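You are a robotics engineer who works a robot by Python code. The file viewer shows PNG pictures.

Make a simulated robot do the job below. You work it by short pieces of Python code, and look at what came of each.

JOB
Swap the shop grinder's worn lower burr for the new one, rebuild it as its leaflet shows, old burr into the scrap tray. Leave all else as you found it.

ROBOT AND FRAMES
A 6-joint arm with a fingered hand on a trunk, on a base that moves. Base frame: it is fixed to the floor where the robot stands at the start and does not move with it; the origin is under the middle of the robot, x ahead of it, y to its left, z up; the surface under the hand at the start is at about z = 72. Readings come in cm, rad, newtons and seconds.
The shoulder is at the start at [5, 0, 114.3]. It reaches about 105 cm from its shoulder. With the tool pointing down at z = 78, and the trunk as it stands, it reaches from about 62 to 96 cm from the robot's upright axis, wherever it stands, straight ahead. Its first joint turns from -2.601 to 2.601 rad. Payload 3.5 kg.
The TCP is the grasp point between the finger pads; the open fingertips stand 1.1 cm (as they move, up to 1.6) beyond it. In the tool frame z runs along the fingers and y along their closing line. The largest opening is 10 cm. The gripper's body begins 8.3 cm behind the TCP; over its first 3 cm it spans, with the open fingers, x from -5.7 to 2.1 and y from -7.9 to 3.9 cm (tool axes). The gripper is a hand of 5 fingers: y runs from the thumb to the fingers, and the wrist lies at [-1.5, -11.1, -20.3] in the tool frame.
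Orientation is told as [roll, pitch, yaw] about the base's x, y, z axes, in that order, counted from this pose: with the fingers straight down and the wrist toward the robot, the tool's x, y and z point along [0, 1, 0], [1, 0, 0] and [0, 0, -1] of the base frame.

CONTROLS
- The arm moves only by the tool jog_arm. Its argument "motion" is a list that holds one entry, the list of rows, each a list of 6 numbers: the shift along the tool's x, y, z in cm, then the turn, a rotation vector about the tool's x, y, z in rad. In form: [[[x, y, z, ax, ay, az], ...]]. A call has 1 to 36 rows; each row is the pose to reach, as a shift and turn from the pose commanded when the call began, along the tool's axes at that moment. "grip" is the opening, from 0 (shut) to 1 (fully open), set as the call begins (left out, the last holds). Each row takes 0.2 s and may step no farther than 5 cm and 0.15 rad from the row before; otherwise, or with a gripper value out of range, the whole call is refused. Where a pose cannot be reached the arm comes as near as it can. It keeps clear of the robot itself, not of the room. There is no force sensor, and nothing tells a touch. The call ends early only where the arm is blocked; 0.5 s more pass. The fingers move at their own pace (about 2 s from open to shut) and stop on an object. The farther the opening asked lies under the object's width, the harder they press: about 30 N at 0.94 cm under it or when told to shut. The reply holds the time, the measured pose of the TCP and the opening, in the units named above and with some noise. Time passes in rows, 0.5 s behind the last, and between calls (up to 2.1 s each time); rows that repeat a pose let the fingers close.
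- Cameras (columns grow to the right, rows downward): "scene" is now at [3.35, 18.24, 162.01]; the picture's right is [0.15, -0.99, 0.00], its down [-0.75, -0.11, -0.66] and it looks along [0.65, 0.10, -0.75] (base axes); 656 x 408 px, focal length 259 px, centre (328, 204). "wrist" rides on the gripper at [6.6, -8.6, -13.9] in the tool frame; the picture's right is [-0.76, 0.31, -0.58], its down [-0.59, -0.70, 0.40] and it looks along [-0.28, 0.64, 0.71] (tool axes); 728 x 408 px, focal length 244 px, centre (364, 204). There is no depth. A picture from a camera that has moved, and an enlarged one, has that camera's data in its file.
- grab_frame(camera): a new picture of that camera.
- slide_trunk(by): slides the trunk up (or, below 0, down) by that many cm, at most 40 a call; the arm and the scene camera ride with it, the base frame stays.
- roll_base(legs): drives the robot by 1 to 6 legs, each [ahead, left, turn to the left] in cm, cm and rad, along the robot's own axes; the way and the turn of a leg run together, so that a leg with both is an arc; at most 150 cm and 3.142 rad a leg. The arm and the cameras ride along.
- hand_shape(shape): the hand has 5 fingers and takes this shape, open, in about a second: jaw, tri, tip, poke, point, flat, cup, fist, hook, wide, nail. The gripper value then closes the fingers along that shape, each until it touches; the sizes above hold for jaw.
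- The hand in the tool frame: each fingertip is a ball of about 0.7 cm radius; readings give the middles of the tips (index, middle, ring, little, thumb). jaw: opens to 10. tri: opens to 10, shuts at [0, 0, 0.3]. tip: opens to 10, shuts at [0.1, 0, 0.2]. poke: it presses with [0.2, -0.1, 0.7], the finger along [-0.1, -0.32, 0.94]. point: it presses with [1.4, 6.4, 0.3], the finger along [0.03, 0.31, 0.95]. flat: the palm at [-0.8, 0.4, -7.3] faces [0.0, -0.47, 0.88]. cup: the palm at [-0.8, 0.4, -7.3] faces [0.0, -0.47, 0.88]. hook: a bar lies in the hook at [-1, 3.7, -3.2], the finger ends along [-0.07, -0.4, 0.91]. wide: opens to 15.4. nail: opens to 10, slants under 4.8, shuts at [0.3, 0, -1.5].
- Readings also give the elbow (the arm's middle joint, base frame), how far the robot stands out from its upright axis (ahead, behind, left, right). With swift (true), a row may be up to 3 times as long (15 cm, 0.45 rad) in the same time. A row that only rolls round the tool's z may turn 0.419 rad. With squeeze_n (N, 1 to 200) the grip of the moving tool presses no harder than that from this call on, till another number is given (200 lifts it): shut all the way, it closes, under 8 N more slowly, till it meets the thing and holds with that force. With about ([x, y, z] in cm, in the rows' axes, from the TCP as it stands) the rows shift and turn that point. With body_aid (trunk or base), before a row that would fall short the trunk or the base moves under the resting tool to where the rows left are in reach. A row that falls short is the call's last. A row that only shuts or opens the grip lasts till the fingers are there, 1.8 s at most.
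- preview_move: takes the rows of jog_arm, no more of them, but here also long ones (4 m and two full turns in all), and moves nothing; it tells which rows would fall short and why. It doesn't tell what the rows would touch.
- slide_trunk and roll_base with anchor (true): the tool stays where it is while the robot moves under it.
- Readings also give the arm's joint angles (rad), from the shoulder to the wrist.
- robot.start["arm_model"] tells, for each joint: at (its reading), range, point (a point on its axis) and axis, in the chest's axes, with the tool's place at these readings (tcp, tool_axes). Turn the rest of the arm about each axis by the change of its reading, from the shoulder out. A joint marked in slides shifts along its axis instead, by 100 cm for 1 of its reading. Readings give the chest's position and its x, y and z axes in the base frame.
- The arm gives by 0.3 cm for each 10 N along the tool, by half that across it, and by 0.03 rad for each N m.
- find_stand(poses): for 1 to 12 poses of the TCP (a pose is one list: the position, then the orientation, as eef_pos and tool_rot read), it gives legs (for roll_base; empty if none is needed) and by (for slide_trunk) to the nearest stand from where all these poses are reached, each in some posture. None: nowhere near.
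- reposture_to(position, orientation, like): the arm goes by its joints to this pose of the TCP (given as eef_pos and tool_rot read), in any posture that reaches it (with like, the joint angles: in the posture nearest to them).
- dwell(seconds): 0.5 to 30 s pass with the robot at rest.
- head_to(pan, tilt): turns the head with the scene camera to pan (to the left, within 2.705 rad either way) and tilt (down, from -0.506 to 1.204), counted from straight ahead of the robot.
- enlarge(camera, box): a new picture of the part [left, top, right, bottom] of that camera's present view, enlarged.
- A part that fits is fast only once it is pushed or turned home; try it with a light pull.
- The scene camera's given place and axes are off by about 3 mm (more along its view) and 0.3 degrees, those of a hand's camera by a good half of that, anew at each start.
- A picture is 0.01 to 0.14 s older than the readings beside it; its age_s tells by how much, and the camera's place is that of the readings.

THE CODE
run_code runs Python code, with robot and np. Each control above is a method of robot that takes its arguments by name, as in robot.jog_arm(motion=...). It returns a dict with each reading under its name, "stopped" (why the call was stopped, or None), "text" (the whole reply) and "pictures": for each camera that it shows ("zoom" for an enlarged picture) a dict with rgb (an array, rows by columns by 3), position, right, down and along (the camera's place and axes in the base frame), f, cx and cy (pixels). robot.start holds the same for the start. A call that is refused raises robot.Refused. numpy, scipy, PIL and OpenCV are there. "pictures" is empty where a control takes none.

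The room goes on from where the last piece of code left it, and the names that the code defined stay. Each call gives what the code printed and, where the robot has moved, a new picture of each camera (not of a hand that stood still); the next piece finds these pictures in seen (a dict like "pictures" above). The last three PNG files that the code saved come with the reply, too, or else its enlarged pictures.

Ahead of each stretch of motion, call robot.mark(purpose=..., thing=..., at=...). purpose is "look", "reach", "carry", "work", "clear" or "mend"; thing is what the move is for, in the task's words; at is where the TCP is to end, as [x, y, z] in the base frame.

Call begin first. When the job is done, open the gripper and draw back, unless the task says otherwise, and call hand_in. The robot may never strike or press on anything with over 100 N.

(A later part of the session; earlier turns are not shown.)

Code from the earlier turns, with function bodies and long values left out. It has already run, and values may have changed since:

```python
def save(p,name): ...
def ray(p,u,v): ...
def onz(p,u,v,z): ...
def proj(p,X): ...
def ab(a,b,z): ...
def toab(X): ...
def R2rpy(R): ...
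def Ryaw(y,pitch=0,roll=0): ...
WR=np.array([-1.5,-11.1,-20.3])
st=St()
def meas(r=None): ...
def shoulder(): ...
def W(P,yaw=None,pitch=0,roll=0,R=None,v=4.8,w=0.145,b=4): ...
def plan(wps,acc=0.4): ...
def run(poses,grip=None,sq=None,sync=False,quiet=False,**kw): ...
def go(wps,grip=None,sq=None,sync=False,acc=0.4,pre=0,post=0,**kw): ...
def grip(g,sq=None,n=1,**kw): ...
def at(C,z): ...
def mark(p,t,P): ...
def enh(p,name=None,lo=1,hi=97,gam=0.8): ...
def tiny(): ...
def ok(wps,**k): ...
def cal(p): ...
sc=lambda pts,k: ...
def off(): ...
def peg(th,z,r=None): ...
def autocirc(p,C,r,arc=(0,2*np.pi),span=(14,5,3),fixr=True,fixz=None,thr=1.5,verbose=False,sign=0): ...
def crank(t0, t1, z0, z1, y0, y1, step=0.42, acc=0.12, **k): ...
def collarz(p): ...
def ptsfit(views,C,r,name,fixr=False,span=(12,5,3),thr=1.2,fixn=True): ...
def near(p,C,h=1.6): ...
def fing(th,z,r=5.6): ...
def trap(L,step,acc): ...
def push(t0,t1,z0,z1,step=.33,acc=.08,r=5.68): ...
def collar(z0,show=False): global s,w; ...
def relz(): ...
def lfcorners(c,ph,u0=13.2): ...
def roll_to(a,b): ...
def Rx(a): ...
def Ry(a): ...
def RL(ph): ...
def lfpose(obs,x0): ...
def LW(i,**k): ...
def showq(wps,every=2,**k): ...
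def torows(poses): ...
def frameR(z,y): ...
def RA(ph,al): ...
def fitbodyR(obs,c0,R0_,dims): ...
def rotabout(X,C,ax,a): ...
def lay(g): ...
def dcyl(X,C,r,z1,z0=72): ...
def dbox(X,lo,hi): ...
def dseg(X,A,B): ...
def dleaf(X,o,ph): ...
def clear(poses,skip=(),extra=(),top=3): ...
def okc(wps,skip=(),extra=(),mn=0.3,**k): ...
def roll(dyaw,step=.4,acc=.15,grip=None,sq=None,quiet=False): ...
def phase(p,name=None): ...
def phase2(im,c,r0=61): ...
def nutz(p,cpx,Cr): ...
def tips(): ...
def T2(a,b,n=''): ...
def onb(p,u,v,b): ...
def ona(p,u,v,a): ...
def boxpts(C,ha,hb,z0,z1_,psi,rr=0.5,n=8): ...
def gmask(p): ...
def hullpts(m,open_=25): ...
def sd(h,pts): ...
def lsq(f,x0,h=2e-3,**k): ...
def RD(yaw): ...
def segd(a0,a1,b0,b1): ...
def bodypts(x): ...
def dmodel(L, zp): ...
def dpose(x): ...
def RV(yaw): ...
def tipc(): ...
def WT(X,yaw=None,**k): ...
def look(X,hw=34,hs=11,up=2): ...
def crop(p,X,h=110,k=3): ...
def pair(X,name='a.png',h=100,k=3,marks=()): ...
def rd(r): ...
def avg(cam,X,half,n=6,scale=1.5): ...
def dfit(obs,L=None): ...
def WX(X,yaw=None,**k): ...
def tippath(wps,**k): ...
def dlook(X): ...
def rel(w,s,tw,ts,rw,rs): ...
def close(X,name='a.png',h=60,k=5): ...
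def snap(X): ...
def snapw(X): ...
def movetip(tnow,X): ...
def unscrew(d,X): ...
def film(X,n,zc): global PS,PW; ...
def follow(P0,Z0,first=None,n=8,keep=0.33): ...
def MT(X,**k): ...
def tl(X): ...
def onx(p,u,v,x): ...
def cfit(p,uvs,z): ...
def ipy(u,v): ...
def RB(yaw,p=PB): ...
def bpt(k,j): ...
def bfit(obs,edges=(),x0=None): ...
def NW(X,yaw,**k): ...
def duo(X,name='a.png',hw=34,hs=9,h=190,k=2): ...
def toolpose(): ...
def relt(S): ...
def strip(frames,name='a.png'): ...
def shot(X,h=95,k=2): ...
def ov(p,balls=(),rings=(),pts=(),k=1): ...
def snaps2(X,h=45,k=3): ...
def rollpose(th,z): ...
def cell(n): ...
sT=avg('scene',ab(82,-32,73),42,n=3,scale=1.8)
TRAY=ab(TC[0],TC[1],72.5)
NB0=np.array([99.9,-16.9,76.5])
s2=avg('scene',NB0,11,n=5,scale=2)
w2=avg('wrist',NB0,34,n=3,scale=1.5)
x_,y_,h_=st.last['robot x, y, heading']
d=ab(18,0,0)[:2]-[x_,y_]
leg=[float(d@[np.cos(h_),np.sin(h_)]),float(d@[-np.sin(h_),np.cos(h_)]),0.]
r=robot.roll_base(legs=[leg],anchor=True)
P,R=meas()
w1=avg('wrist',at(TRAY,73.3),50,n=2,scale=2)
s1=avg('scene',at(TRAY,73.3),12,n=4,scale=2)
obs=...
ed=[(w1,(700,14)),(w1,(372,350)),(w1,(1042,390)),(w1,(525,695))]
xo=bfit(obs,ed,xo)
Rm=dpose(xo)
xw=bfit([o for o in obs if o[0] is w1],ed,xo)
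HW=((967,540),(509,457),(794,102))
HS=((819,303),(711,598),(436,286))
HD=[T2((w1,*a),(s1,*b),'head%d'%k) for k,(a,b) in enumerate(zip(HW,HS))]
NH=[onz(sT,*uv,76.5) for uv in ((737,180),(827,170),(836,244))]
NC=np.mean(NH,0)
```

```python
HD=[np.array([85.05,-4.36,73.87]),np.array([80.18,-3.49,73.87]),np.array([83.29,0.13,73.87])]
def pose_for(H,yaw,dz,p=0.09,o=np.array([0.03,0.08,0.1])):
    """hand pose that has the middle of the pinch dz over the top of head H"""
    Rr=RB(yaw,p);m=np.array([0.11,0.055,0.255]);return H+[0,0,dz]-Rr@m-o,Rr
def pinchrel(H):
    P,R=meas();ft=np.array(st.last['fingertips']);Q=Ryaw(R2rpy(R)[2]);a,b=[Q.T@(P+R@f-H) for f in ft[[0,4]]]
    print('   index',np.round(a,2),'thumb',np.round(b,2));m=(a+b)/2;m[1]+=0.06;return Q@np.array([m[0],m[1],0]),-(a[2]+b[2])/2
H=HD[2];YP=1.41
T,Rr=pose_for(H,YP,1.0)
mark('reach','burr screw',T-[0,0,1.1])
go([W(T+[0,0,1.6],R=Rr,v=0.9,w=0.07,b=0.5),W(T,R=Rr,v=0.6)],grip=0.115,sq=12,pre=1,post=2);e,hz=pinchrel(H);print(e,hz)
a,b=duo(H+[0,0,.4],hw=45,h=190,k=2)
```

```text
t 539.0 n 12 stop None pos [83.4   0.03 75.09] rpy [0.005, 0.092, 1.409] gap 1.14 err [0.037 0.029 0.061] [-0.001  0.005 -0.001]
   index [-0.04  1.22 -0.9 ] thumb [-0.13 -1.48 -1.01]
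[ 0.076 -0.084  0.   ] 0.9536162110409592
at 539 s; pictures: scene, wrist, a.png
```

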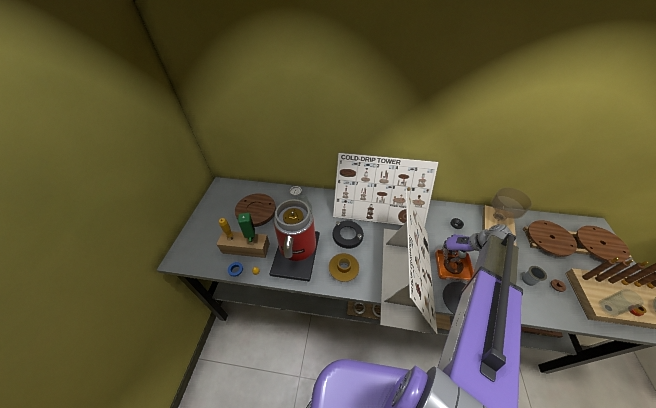

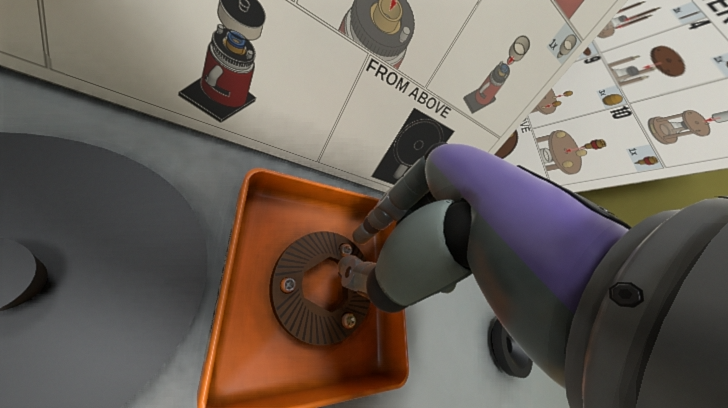

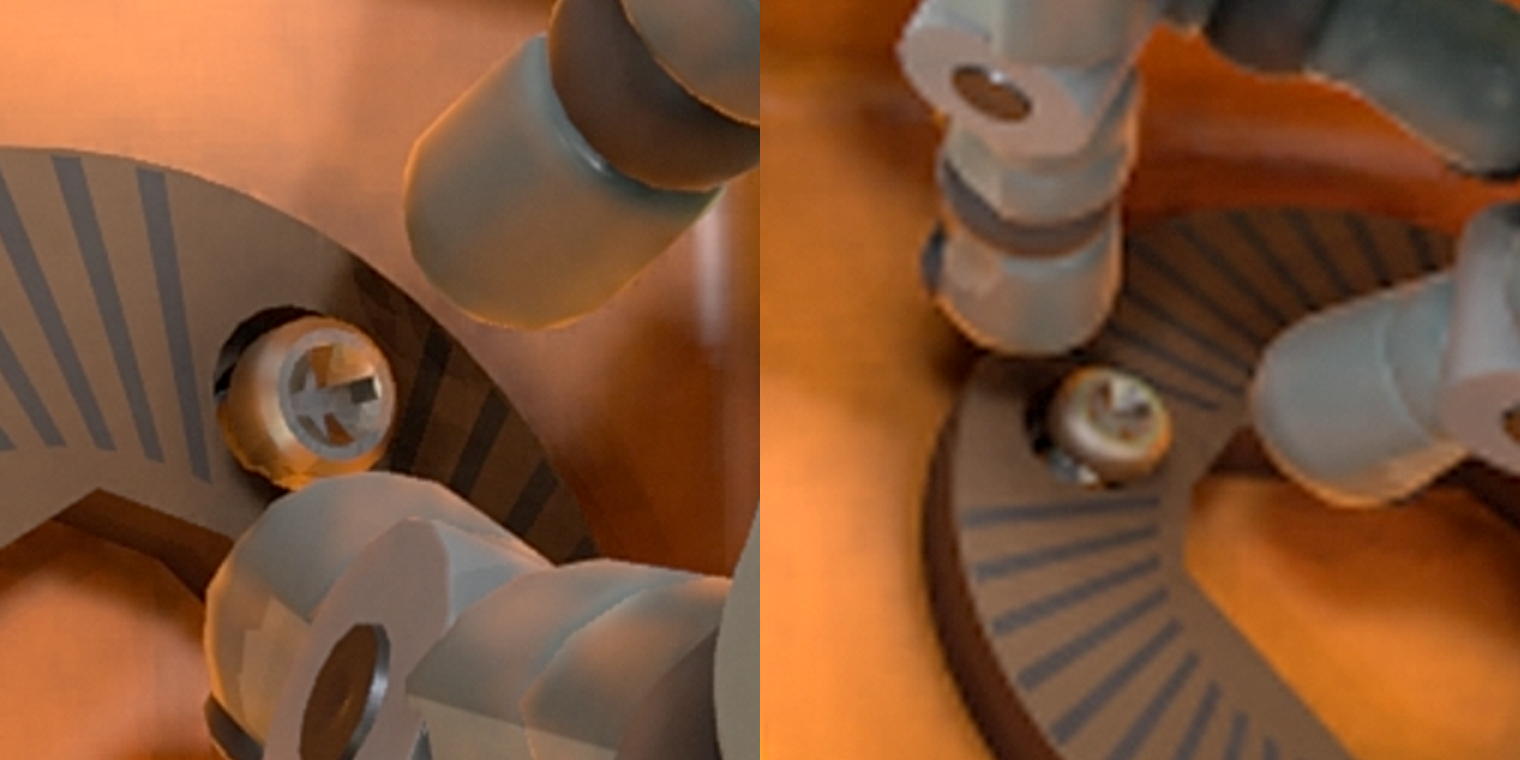

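```python
h_=T2((a,343,389),(b,1118,408),'head');Q=Ryaw(YP)
iv=Q.T@(T2((a,520,212),(b,1028,268),'index')-h_);tv=Q.T@(T2((a,370,635),(b,1355,403),'thumb')-h_);print(np.round(iv,2),np.round(tv,2))
m=(iv+tv)/2;m[1]+=0.06;ev=Q@np.array([m[0],m[1],0]);print('vision',ev,-m[2],'readings',e,hz)
ee=(ev+e)/2;assert np.linalg.norm(ee)<0.25
T=st.P-ee+[0,0,-(hz-m[2])/2-0.27]
mark('reach','burr screw',T)
run([(T+[0,0,z],st.R) for z in (.85,.45,.15,0)]);pinchrel(H)
grip(0,5,n=1);pinchrel(H);a,b=duo(H,'b.png',hw=45,h=190,k=2)
```

```text
head [83.29  0.17 73.81] ab [ 80.32 -22.06  73.81] [0.01 0.01]
index [83.7   1.24 74.64] ab [ 80.99 -21.15  74.64] [0.04 0.04]
thumb [83.34 -1.37 74.9 ] ab [ 79.95 -23.57  74.9 ] [0.02 0.02]
[-0.23  1.12 -0.83] [-0.29 -1.52 -1.1 ]
vision [ 0.236 -0.18   0.   ] 0.9614105066200196 readings [ 0.076 -0.084  0.   ] 0.9536162110409592
t 540.2 n 4 stop None pos [83.34  0.18 74.16] rpy [0.005, 0.09, 1.409] gap 1.1 err [0.133 0.047 0.359] [ 0.001  0.005 -0.001]
   index [0.04 1.35 0.03] thumb [-0.05 -1.34 -0.07]
t 541.2 n 1 stop None pos [83.21  0.06 74.02] rpy [0.001, 0.098, 1.41] gap 1.25 err [ 0.003 -0.073  0.219] [-0.008  0.002 -0.   ]
   index [0.04 1.43 0.34] thumb [ 0.05 -1.21 -0.05]
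at 542 s; pictures: scene, wrist, b.png
```

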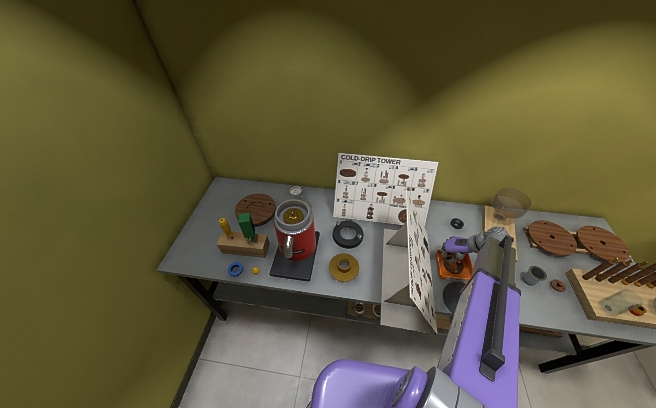

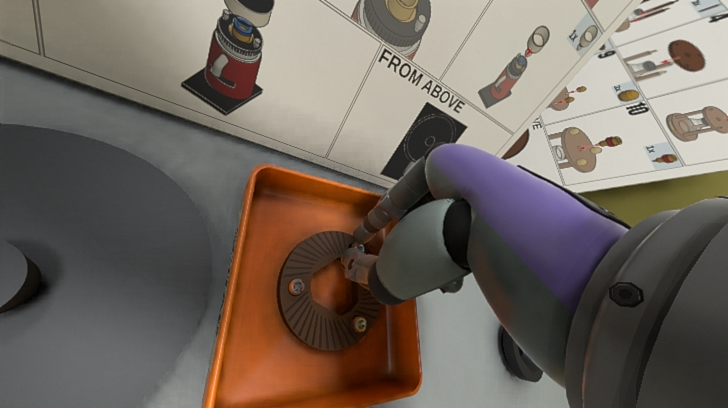

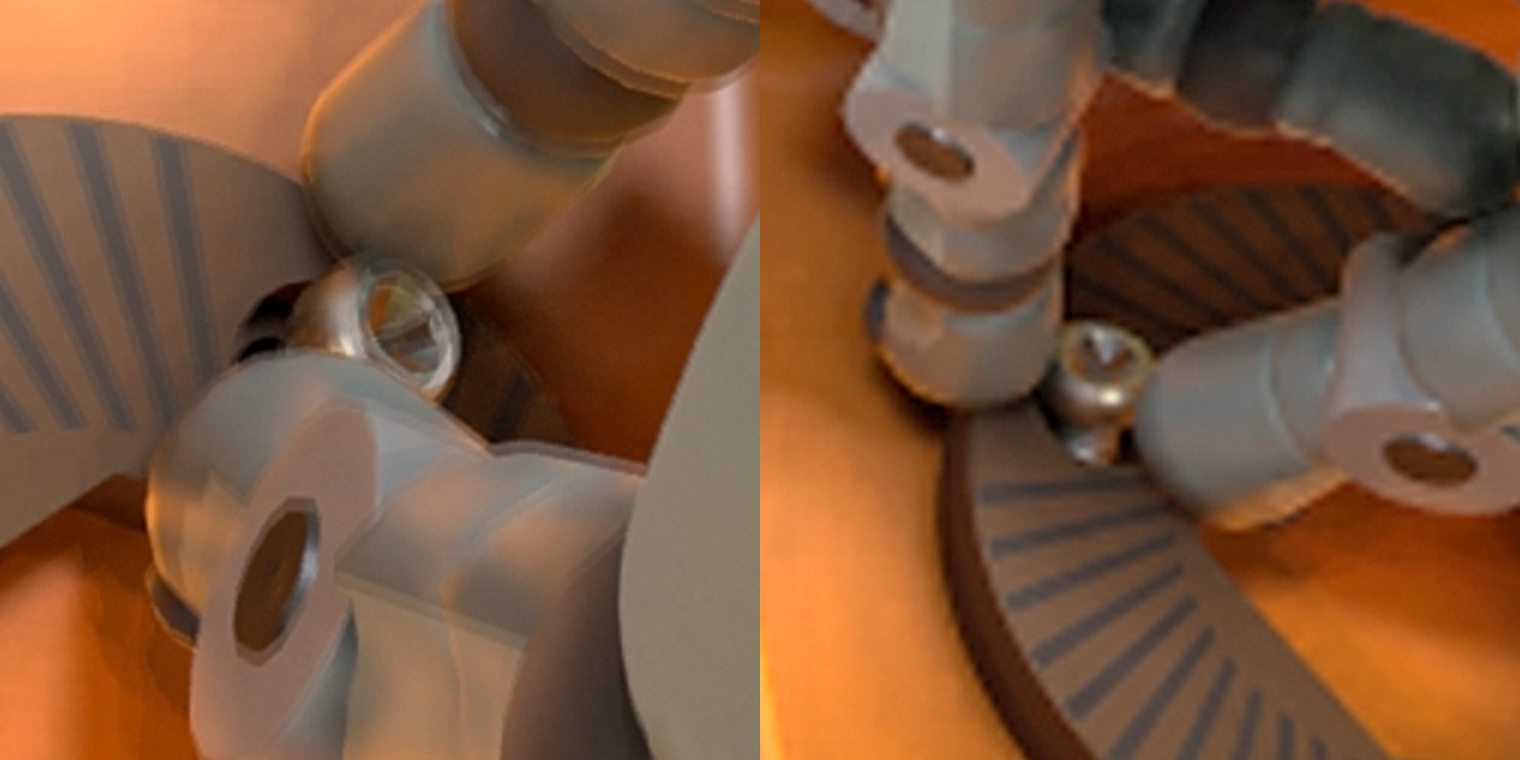

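```python
a,b=duo(H,'b.png',hw=45,h=190,k=2);print(robot.preview_move(motion=[[[0,0,0,0,0,0]]])['text'][:500])
```

```text
every row is in reach
fingertips at the last pose, as now bent (base frame): [[83.4, 1.5, 73.5], [84.0, -0.9, 77.6], [85.3, -1.5, 78.7], [86.2, -1.5, 79.5], [83.1, -0.6, 73.8]]
at 542 s; pictures: scene, wrist, b.png
```

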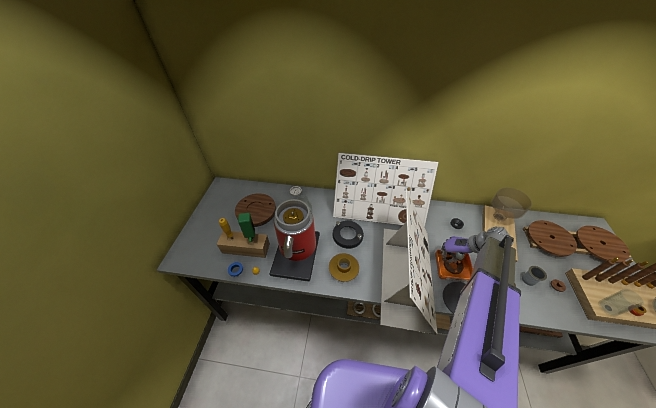

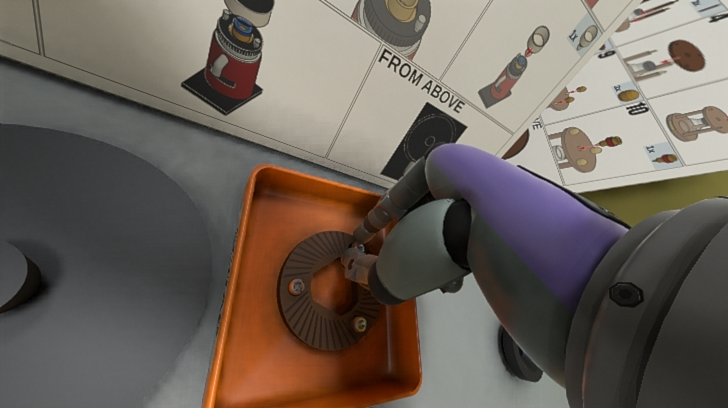

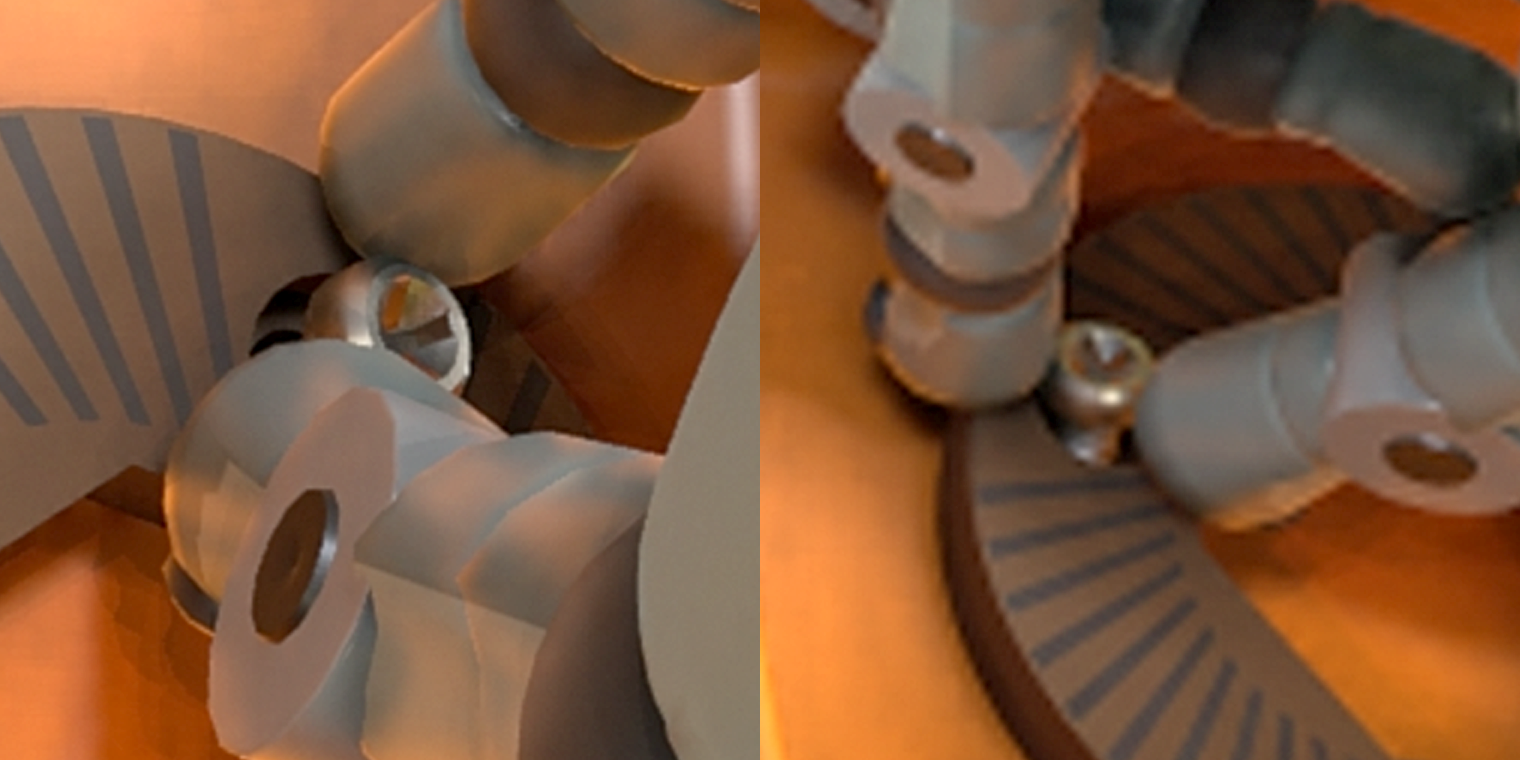

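```python
P0=st.P.copy();mark('carry','burr screw',P0+[0,0,2.1])
run([(P0+[0,0,z],st.R) for z in (.25,.55,.95,1.5,2.1)]);pinchrel(H)
a,b=duo(H+[0,0,1.3],'b.png',hw=45,h=190,k=2)
```

```text
t 543.2 n 5 stop None pos [83.28  0.12 76.02] rpy [0.002, 0.099, 1.409] gap 0.66 err [ 0.073 -0.013  0.119] [-0.009  0.003 -0.001]
   index [ 0.13  1.13 -1.74] thumb [ 0.13 -0.71 -1.94]
at 543 s; pictures: scene, wrist, b.png
```

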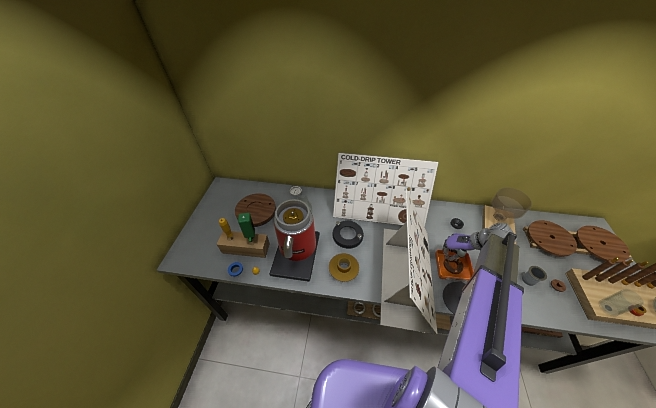

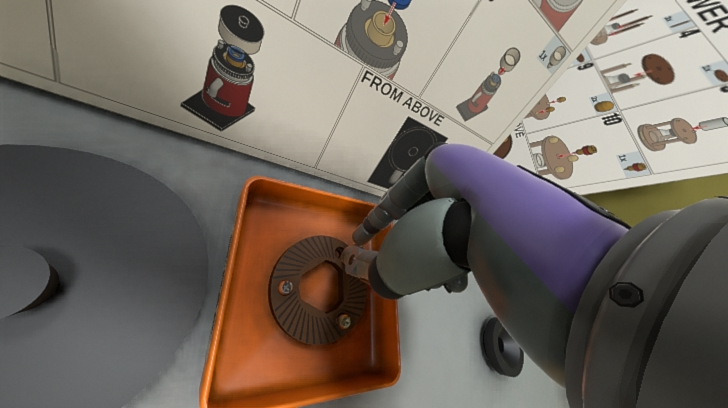

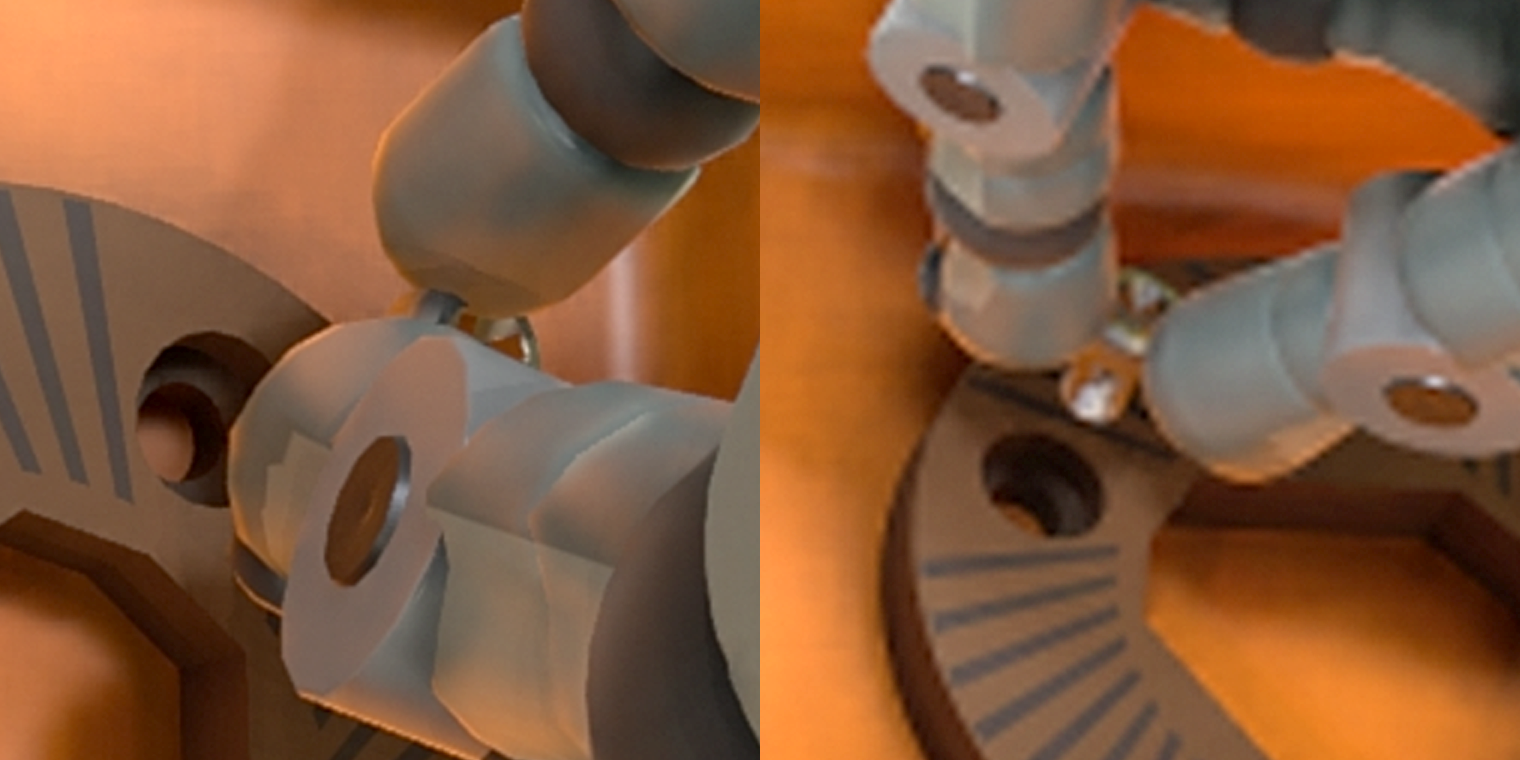

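```python
P,R=meas();ft=np.array(st.last['fingertips']);M=P+R@((ft[0]+ft[4])/2)
a,b=close(M,'b.png',h=75,k=5)
```

```text
at 543 s; pictures: b.png
```

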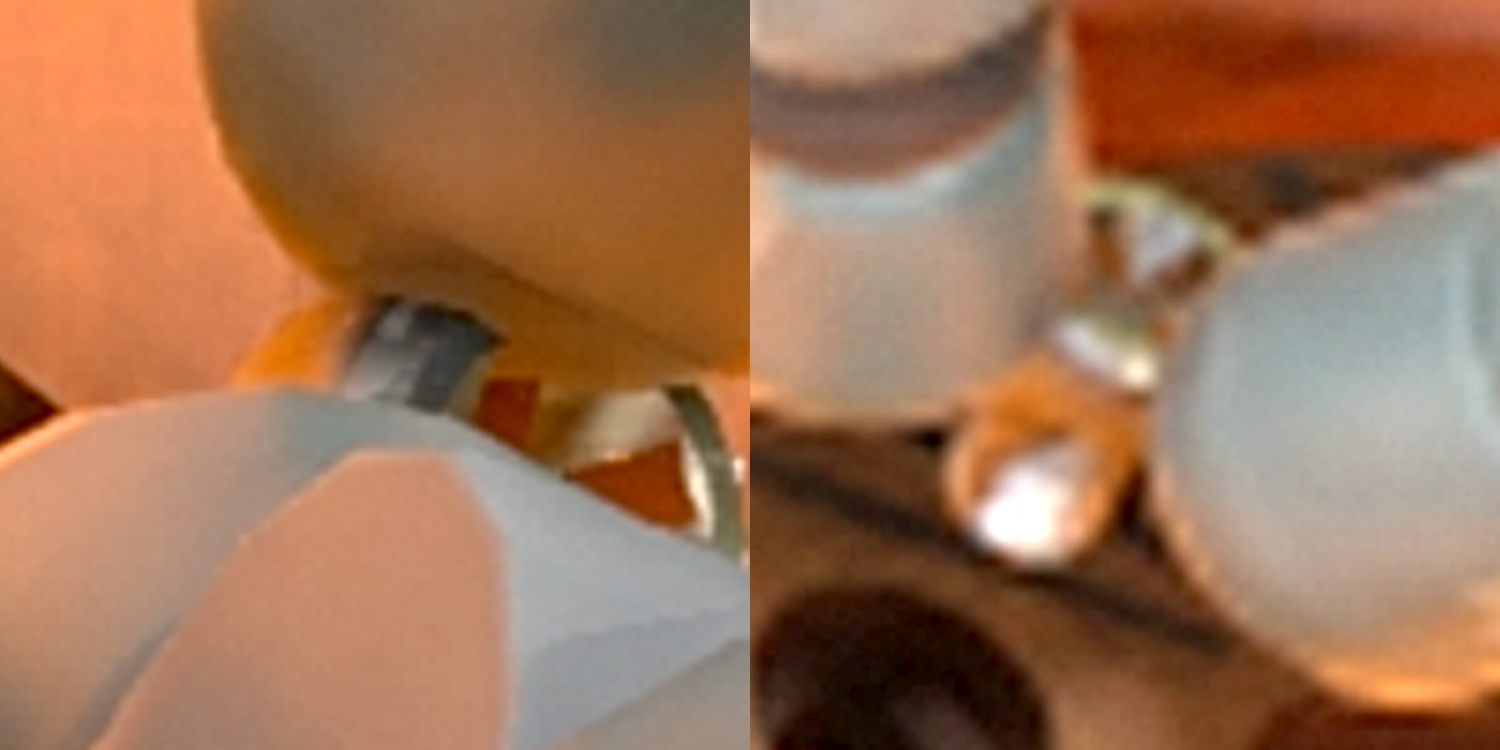

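```python
h_=T2((a,570,430),(b,1150,268),'head');print('head top in tool',R.T@(h_-P),ft[0],ft[4])
print('upright tip would be at',proj(b,h_-[0,0,1.5]),'seen (1018,535)')
o_,d_=ray(b,1018,535)
for L in (1.4,1.5,1.6):
    q=o_-h_;bb=q@d_;disc=bb*bb-(q@q-L*L)
    if disc>0: print(L,[np.round((o_+d_*(-bb+sg*np.sqrt(disc))-h_)/L,2) for sg in (-1,1)])
print(proj(a,h_-[0,0,1.5]),proj(a,h_-[0,0,.55]));tiny()
```

```text
head [83.51  0.38 75.85] ab [ 80.58 -21.93  75.85] [0.03 0.03]
head top in tool [-0.187  0.308  0.143] [0.12 1.18 0.3 ] [ 0.12 -0.67  0.28]
upright tip would be at [992.767 498.961] seen (1018,535)
1.4 [array([-0.96,  0.24,  0.16]), array([-0.14, -0.05, -0.99])]
1.5 [array([-0.95,  0.24,  0.22]), array([-0.07, -0.06, -1.  ])]
1.6 [array([-0.93,  0.24,  0.27]), array([-0.02, -0.07, -1.  ])]
[119.237 599.921] [408.478 494.935]
at 543 s; pictures: t.png
```

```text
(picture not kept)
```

```python
tipS=h_+1.5*np.array([-.07,-.06,-1.0]);dS=tipS-st.P;print(dS)
def MS(X,**k): return W(np.array(X)-dS,**k)
N0=NH[0]
wps=[MS(tipS+[0.5,-0.4,4.0],v=2,b=2.5),MS(at(N0,80)+[-1,0.8,0],v=3.6,b=2.2),MS(at(N0,77.3),v=1.5)]
clear(plan(wps,0.25),skip=('table',));assert ok(wps,acc=0.25)
mark('carry','burr screw',wps[-1]['P']-[0,0,1.2]);go(wps,acc=0.25,post=1);tips()
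a,b=duo(at(N0,77.3),'b.png',hw=45,h=190,k=2)
```

```text
[ 0.199  0.155 -1.555]
clear: [(('little', 'hopper'), 4.5, 12), (('palm', 'hopper'), 5.0, 12), (('tips', 'leafF'), 6.1, 1)]
rows 12 L 66.6..85.1 bend 1.32..1.49 el -0.35..-0.22
would fall short: row 9, 10, 11, 12 (row 9: joint 3 at its end (1 is at the shoulder); short by 0.8 cm and 0.0 rad; no clear posture reaches the last pose from here; it does with the base 7.1 cm ahead and -7.1 to the left; it does with the tool turned by [-0.0
Traceback (most recent call last):
  File "code271", line 5, in <module>
    clear(plan(wps,0.25),skip=('table',));assert ok(wps,acc=0.25)
                                                 ~~^^^^^^^^^^^^^^
AssertionError
at 543 s; pictures: scene, wrist, t.png
```

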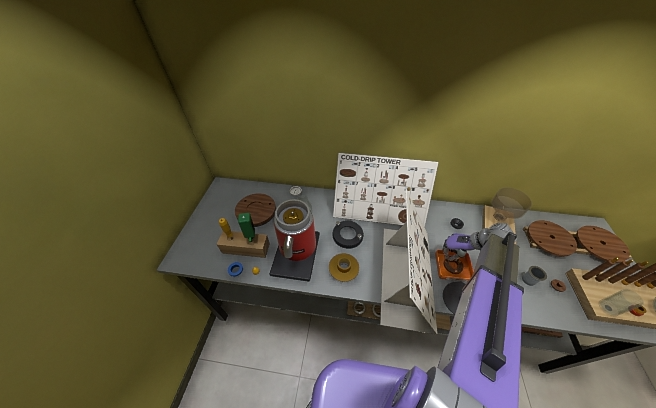

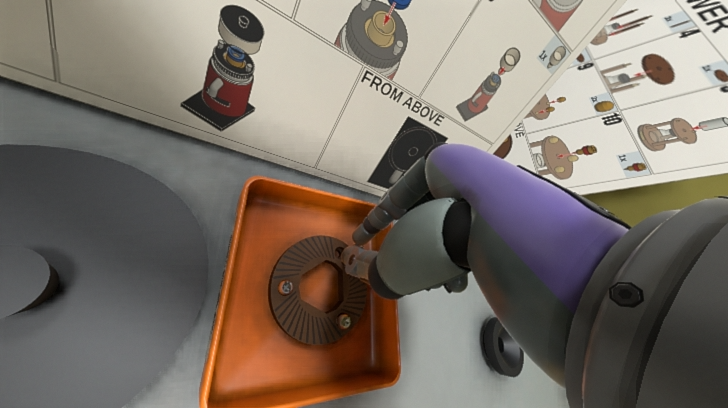

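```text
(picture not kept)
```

```python
Pm,Rm_=meas();STIP=Rm_.T@(tipS-Pm);oS=Pm-st.P;print(STIP,oS)
def SW(X,yaw,p=0.09,**k):
    Rr=RB(yaw,p);return W(np.array(X)-Rr@STIP-oS,R=Rr,**k)
for YQ in (0.95,0.85,0.75,0.65):
    wps=[SW(tipS+[0.5,-0.4,4.0],1.38,v=2,b=2.5),SW(at(N0,80)+[-1,0.8,0],YQ,v=3.6,b=2.2),SW(at(N0,77.3),YQ,v=1.5)]
    Pe=wps[-1]['P']-[0,0,1.3];L=np.linalg.norm(Pe+wps[-1]['R']@WR-shoulder());print(YQ,L)
    if L<80.0: break
clear(plan(wps,0.25),skip=('table',));assert ok(wps,acc=0.25)
mark('carry','burr screw',wps[-1]['P']-[0,0,1.2]);go(wps,acc=0.25,post=1);tips()
a,b=duo(at(N0,77.3),'b.png',hw=45,h=190,k=2)
```

```text
[-0.101  0.351  1.647] [ 0.073 -0.013  0.119]
0.95 81.26186432188948
0.85 80.35401958232856
0.75 79.4655349407219
clear: [(('little', 'hopper'), 4.2, 12), (('palm', 'hopper'), 5.8, 12), (('tips', 'leafF'), 6.1, 1)]
t 546.3 n 13 stop None pos [ 99.36 -13.86  78.89] rpy [-0.004, 0.092, 0.75] gap 0.01 err [0.049 0.151 0.037] [-0.004 -0.001  0.   ]
   tips [0.14, 0.43, 0.0] [-0.83, -1.23, -3.93] [0.1, -0.47, 0.38] gap 0.01
at 546 s; pictures: scene, wrist, b.png
```

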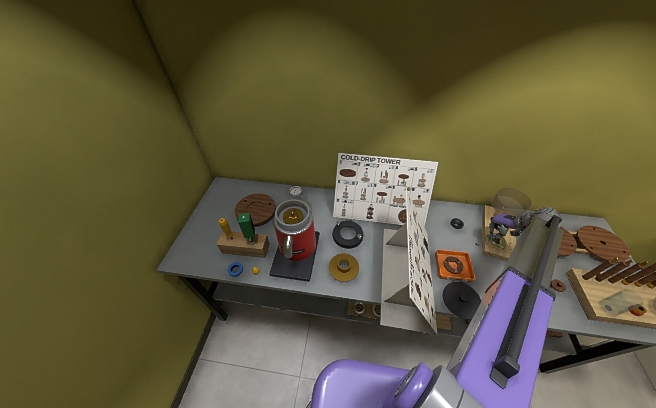

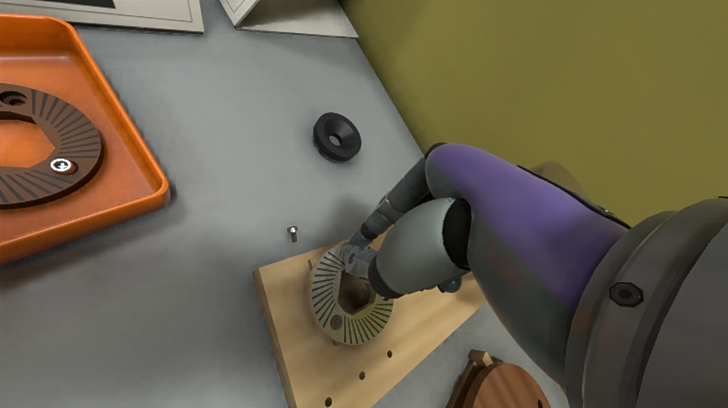

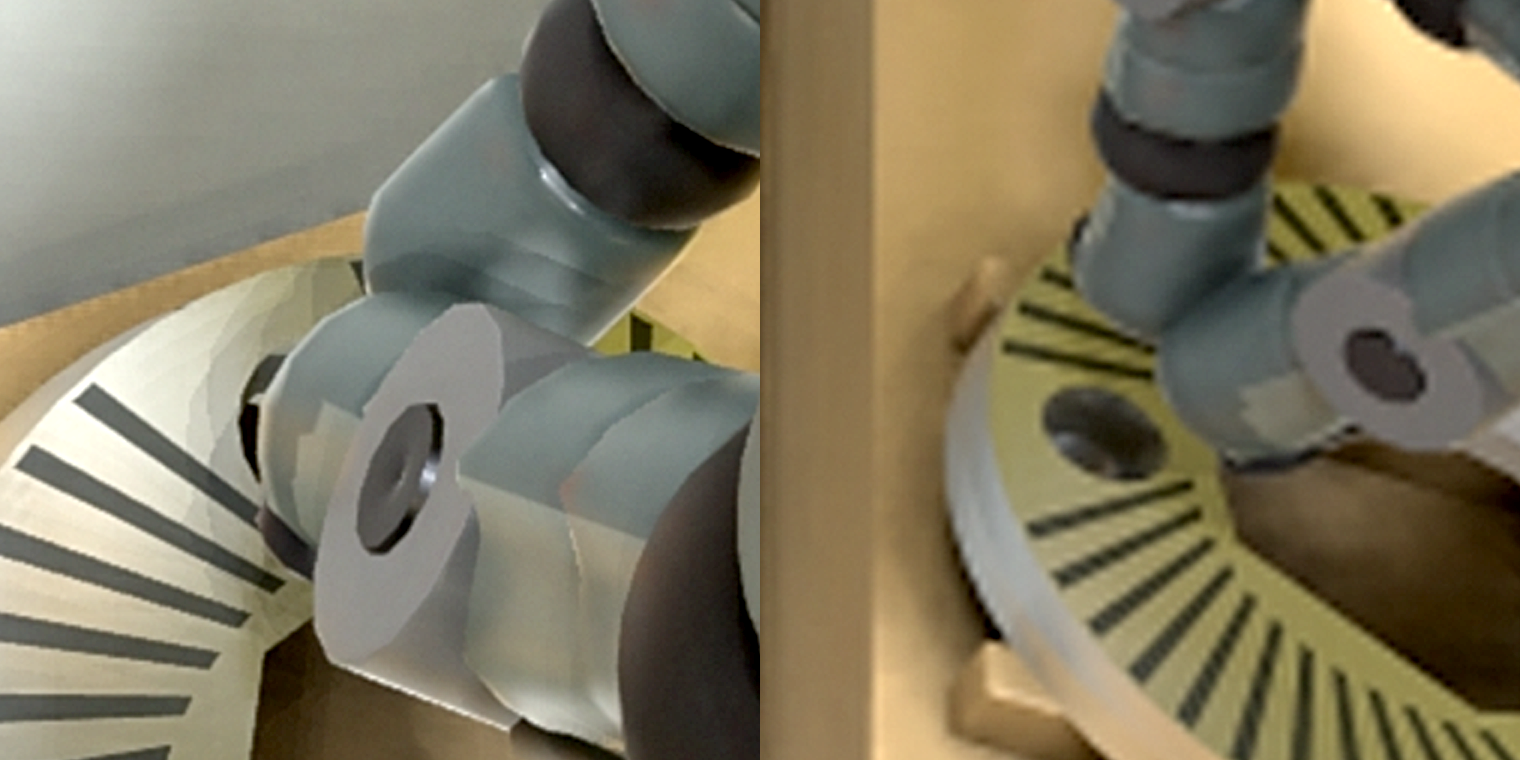

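```python
pw=cal(robot.grab_frame(camera='wrist')['pictures']['wrist']);X0=onz(pw,293,233,72.6);print(X0,toab(X0))
a,b=close(X0,'b.png',h=110,k=3)
```

```text
[ 97.458 -10.849  72.6  ] [ 91.026 -36.469  72.6  ]
at 546 s; pictures: b.png
```

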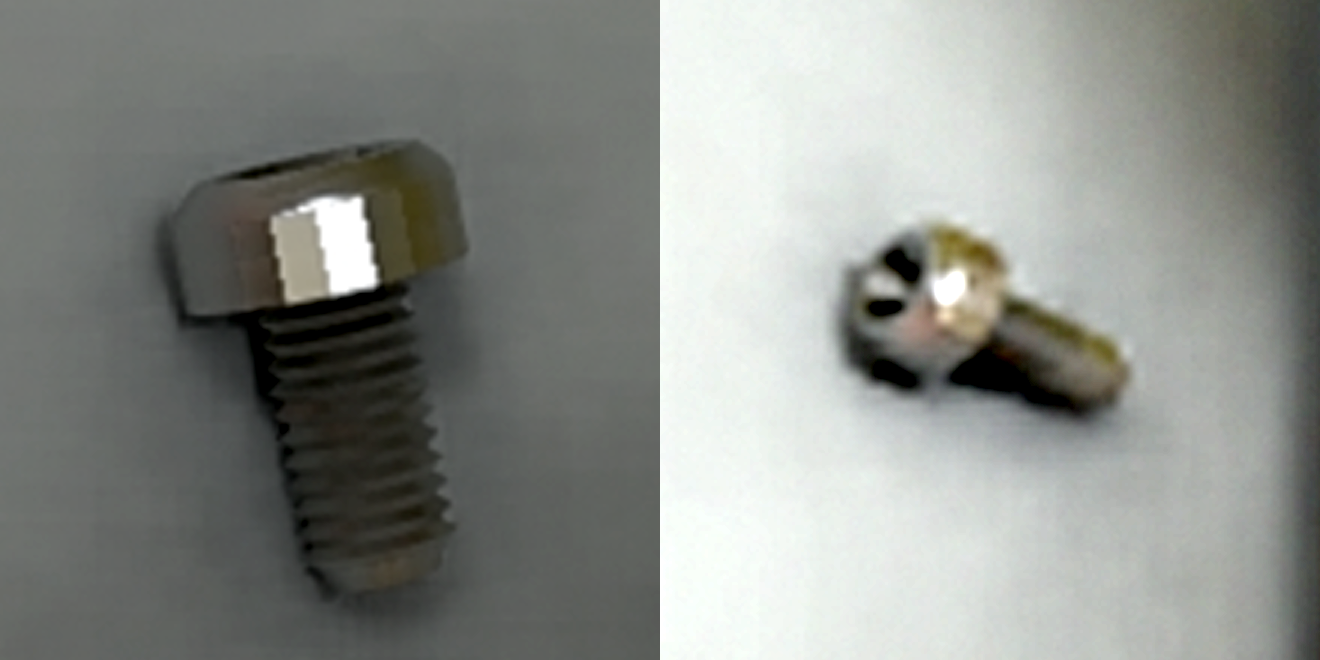

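```python
hc=T2((a,322,238),(b,925,293),'head centre');tp_=T2((a,378,580),(b,1108,385),'tip');dv=tp_-hc;print(dv,np.linalg.norm(dv),'azimuth',np.arctan2(dv[1],dv[0]))
hw=onz(a,322,238,72.67);tw=onz(a,378,580,72.45);print(hw,tw,np.arctan2(*(tw-hw)[1::-1]))
s2=avg('scene',at(NC,75.5),16,n=4,scale=2);enh(s2,'s.png',hi=99.5);w2=avg('wrist',at(NC,75.5),85,n=2,scale=2);enh(w2,'a.png',hi=99.5)
```

```text
head centre [ 97.56 -10.5   72.57] ab [ 91.22 -36.16  72.57] [0.05 0.05]
tip [ 97.52 -11.62  72.35] ab [ 90.88 -37.23  72.35] [0.04 0.04]
[-0.038 -1.12  -0.223] 1.1430543573581806 azimuth -1.6046594554350246
[ 97.483 -10.552  72.67 ] [ 97.454 -11.661  72.45 ] -1.5963572395280614
at 546 s; pictures: s.png, a.png
```

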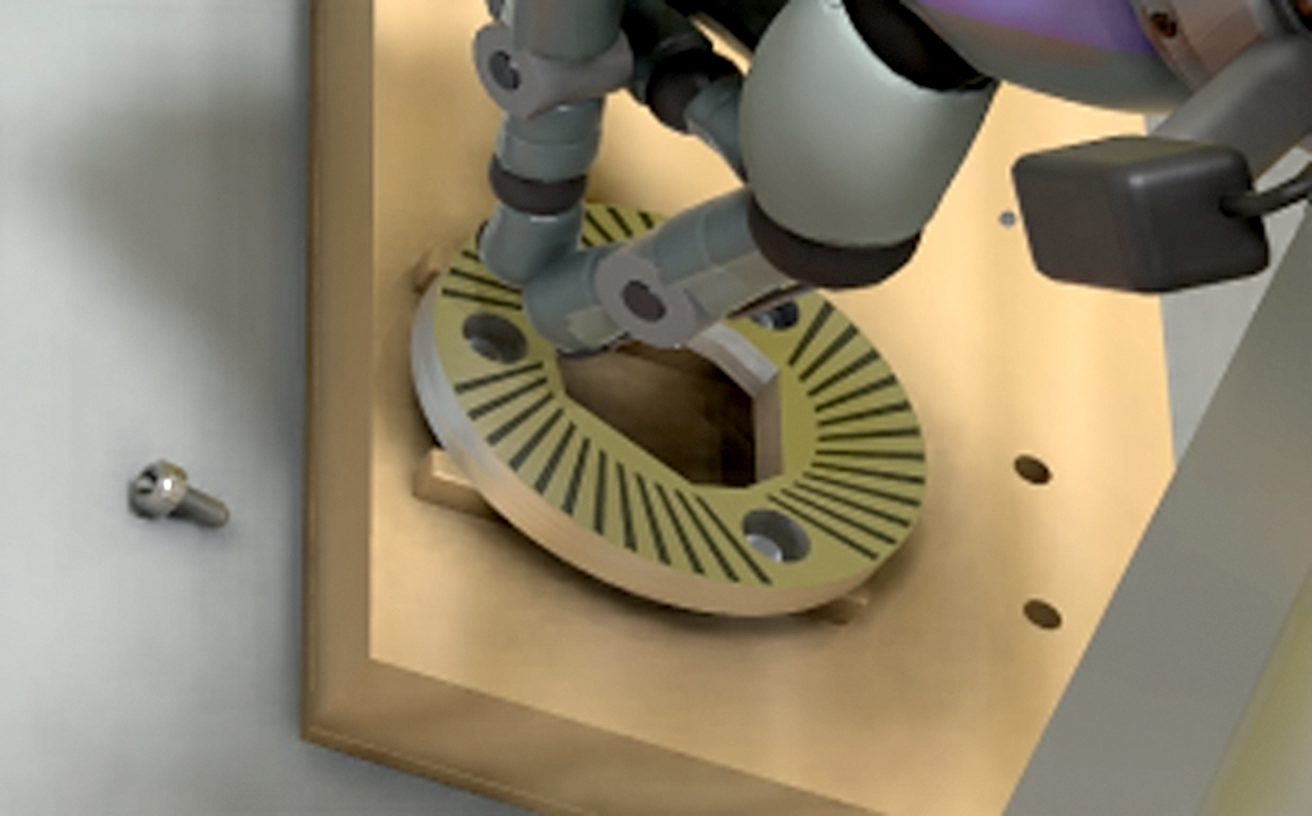

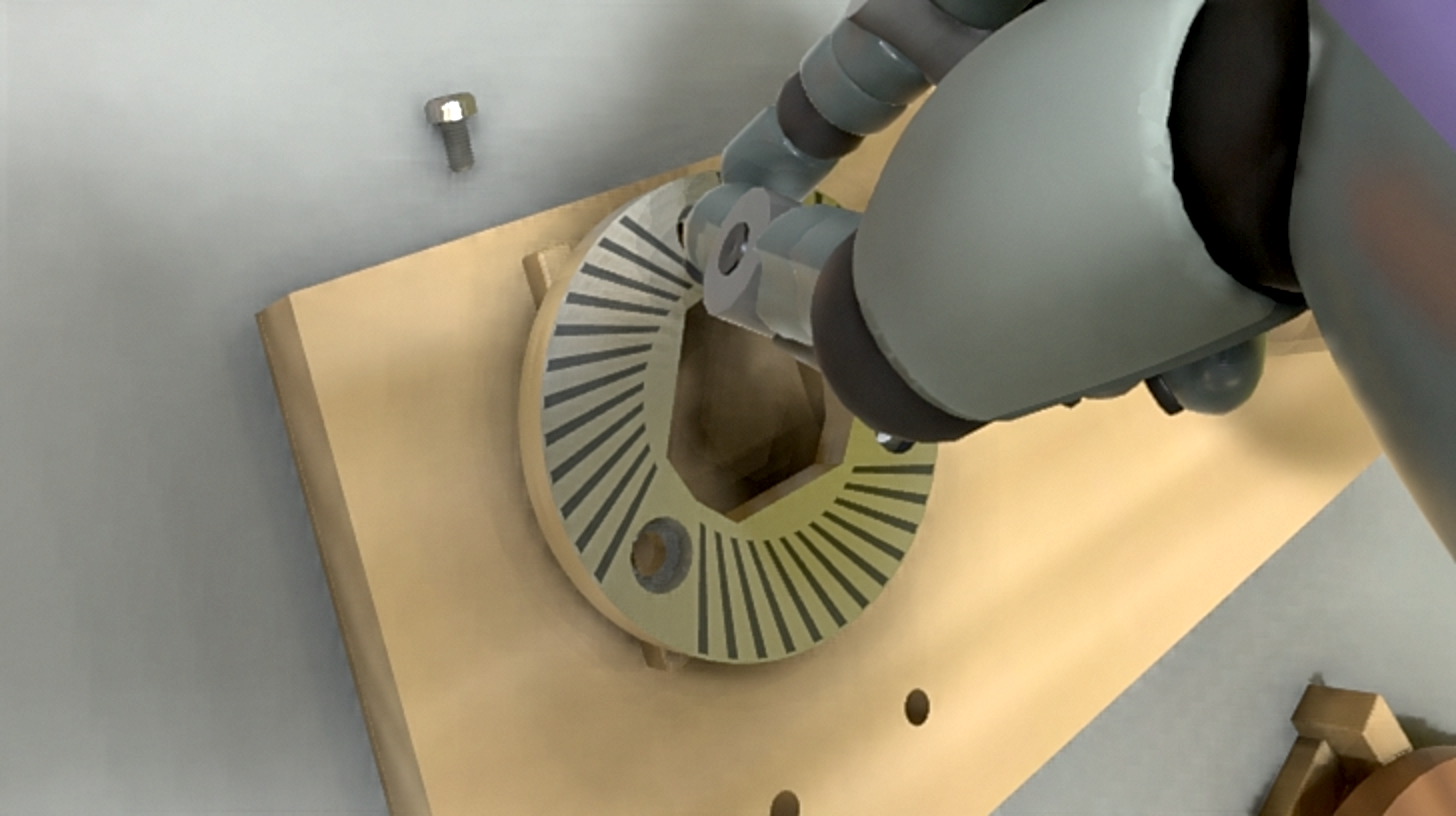

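```python
SCREW_L=dict(head=np.array([97.52,-10.53,72.65]),az=-1.60)
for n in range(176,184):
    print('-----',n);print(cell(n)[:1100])
obs=[(w2,1,'h',(661,554)),(w2,1,-1,(667,455)),(w2,1,0,(695,497)),(w2,1,1,(736,521)),(w2,0,-1,(843,461)),(s2,1,'h',(777,535)),(s2,2,'h',(494,337)),(s2,1,-1,(683,484)),(s2,1,0,(743,488)),(s2,1,1,(782,474)),(s2,0,-1,(780,372)),(s2,2,1,(563,392))]
xn=bfit(obs,[(w2,(542,410)),(w2,(755,662)),(w2,(625,210)),(w2,(936,460))],[99.7,-16.8,76.5,0,0,-.49]);NH=[xn[:3]+dpose(xn)@bpt(k,'h') for k in range(3)];print(np.round(NH,2));tiny()
```

```text
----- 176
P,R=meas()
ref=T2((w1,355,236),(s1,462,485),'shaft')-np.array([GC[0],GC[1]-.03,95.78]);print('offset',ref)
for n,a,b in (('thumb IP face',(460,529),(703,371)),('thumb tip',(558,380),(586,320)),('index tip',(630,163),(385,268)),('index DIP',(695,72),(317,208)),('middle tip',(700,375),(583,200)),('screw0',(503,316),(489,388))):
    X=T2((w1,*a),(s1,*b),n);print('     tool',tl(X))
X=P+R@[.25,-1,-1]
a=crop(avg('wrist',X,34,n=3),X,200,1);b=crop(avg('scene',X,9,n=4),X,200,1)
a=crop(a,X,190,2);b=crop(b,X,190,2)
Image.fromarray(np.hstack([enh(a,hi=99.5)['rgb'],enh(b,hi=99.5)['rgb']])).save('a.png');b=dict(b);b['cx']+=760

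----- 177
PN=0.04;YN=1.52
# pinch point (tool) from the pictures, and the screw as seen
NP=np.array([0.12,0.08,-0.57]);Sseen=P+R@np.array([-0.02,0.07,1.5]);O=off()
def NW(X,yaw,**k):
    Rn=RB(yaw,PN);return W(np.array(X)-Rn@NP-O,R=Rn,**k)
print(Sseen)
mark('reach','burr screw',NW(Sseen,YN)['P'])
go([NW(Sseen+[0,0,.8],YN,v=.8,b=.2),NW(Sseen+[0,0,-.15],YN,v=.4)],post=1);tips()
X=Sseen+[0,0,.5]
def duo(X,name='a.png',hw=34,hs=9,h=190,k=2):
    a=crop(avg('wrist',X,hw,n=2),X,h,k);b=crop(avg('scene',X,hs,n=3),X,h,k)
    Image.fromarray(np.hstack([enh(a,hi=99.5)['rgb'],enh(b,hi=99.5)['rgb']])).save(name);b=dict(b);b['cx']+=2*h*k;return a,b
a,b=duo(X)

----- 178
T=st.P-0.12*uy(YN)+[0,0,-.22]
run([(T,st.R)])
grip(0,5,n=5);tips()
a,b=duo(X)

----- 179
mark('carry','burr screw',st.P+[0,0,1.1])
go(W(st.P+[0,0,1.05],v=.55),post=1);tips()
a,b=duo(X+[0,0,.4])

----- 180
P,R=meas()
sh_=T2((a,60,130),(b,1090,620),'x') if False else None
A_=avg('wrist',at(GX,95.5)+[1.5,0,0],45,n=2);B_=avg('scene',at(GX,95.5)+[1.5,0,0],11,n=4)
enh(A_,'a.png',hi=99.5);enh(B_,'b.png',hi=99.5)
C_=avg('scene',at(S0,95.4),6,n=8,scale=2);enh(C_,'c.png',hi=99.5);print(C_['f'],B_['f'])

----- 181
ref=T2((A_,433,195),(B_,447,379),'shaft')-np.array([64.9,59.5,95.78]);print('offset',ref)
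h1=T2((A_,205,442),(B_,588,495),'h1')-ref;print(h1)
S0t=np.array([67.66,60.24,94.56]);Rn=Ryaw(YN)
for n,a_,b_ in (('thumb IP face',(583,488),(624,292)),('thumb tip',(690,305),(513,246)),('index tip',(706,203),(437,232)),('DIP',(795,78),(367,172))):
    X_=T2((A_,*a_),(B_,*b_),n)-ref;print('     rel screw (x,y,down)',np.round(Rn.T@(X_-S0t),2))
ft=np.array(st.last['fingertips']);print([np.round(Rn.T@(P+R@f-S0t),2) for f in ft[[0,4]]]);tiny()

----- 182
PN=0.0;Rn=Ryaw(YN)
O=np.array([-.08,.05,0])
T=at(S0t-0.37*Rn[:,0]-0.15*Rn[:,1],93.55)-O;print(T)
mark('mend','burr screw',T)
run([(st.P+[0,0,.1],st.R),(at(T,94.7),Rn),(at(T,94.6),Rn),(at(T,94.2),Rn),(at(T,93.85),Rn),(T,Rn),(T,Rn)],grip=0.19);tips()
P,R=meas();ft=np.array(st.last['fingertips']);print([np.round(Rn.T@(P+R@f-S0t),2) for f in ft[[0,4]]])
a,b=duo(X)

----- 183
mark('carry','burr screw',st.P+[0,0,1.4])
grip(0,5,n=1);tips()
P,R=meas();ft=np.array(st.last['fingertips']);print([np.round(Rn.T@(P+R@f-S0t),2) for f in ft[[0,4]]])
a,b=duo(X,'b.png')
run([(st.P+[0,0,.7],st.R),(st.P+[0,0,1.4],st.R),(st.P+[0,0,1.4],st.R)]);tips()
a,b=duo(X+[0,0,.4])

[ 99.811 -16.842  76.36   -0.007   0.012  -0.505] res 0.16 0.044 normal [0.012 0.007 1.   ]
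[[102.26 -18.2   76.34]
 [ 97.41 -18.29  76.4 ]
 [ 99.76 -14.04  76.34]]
at 546 s; pictures: t.png
```

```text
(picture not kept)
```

```python
import inspect
print(st.P,R2rpy(st.R),meas()[0]); print({k:v for k,v in st.last.items() if k not in('text','pictures')})
```

```text
[ 99.311 -14.011  78.853] [0.   0.09 0.75] [ 99.36 -13.86  78.89]
{'stopped': None, 't': 546.3, 'eef_pos': [99.36, -13.86, 78.89], 'tool_rot': [-0.004, 0.092, 0.75], 'finger_gap': 0.01, 'shape': 'tip', 'fingertips': [[0.14, 0.43, 0.0], [-0.83, -1.23, -3.93], [-2.49, -1.73, -4.56], [-3.18, -1.64, -5.25], [0.1, -0.47, 0.38]], 'joint angles': [0.642, 1.309, 0.0, 0.311, 0.555, -1.112, -1.325], 'elbow': [84.67, -17.67, 102.63], "joints allow a turn about the tool's z of": [2.443, -0.175], 'trunk travel left (down, up)': [-70.1, 0.9], 'robot x, y, heading': [17.79, 5.17, 0.272], 'stands out': [79.5, 33.5, 31.8, 51.7], 'chest position': [17.65, 5.06, 120.63], 'chest axes': [[0.9638, 0.2668, -0.0009], [-0.2668, 0.9638, 0.0004], [0.001, -0.0001, 1.0]], 'head pan, tilt': [0.152, 0.853]}
at 546 s; pictures: none, as the robot has not moved
```

```python
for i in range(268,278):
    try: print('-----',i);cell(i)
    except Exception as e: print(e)
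X=np.array([90,-9,73.]);a=avg('scene',X,34,n=3,scale=1.5);enh(a,'a.png',hi=99.5)
w=robot.grab_frame(camera='wrist')['pictures']['wrist'];save(w,'b.png')
s=robot.grab_frame(camera='scene')['pictures']['scene'];save(s,'c.png')
```

```text
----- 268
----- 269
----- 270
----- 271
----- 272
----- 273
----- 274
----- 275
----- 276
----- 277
at 546 s; pictures: a.png, b.png, c.png
```

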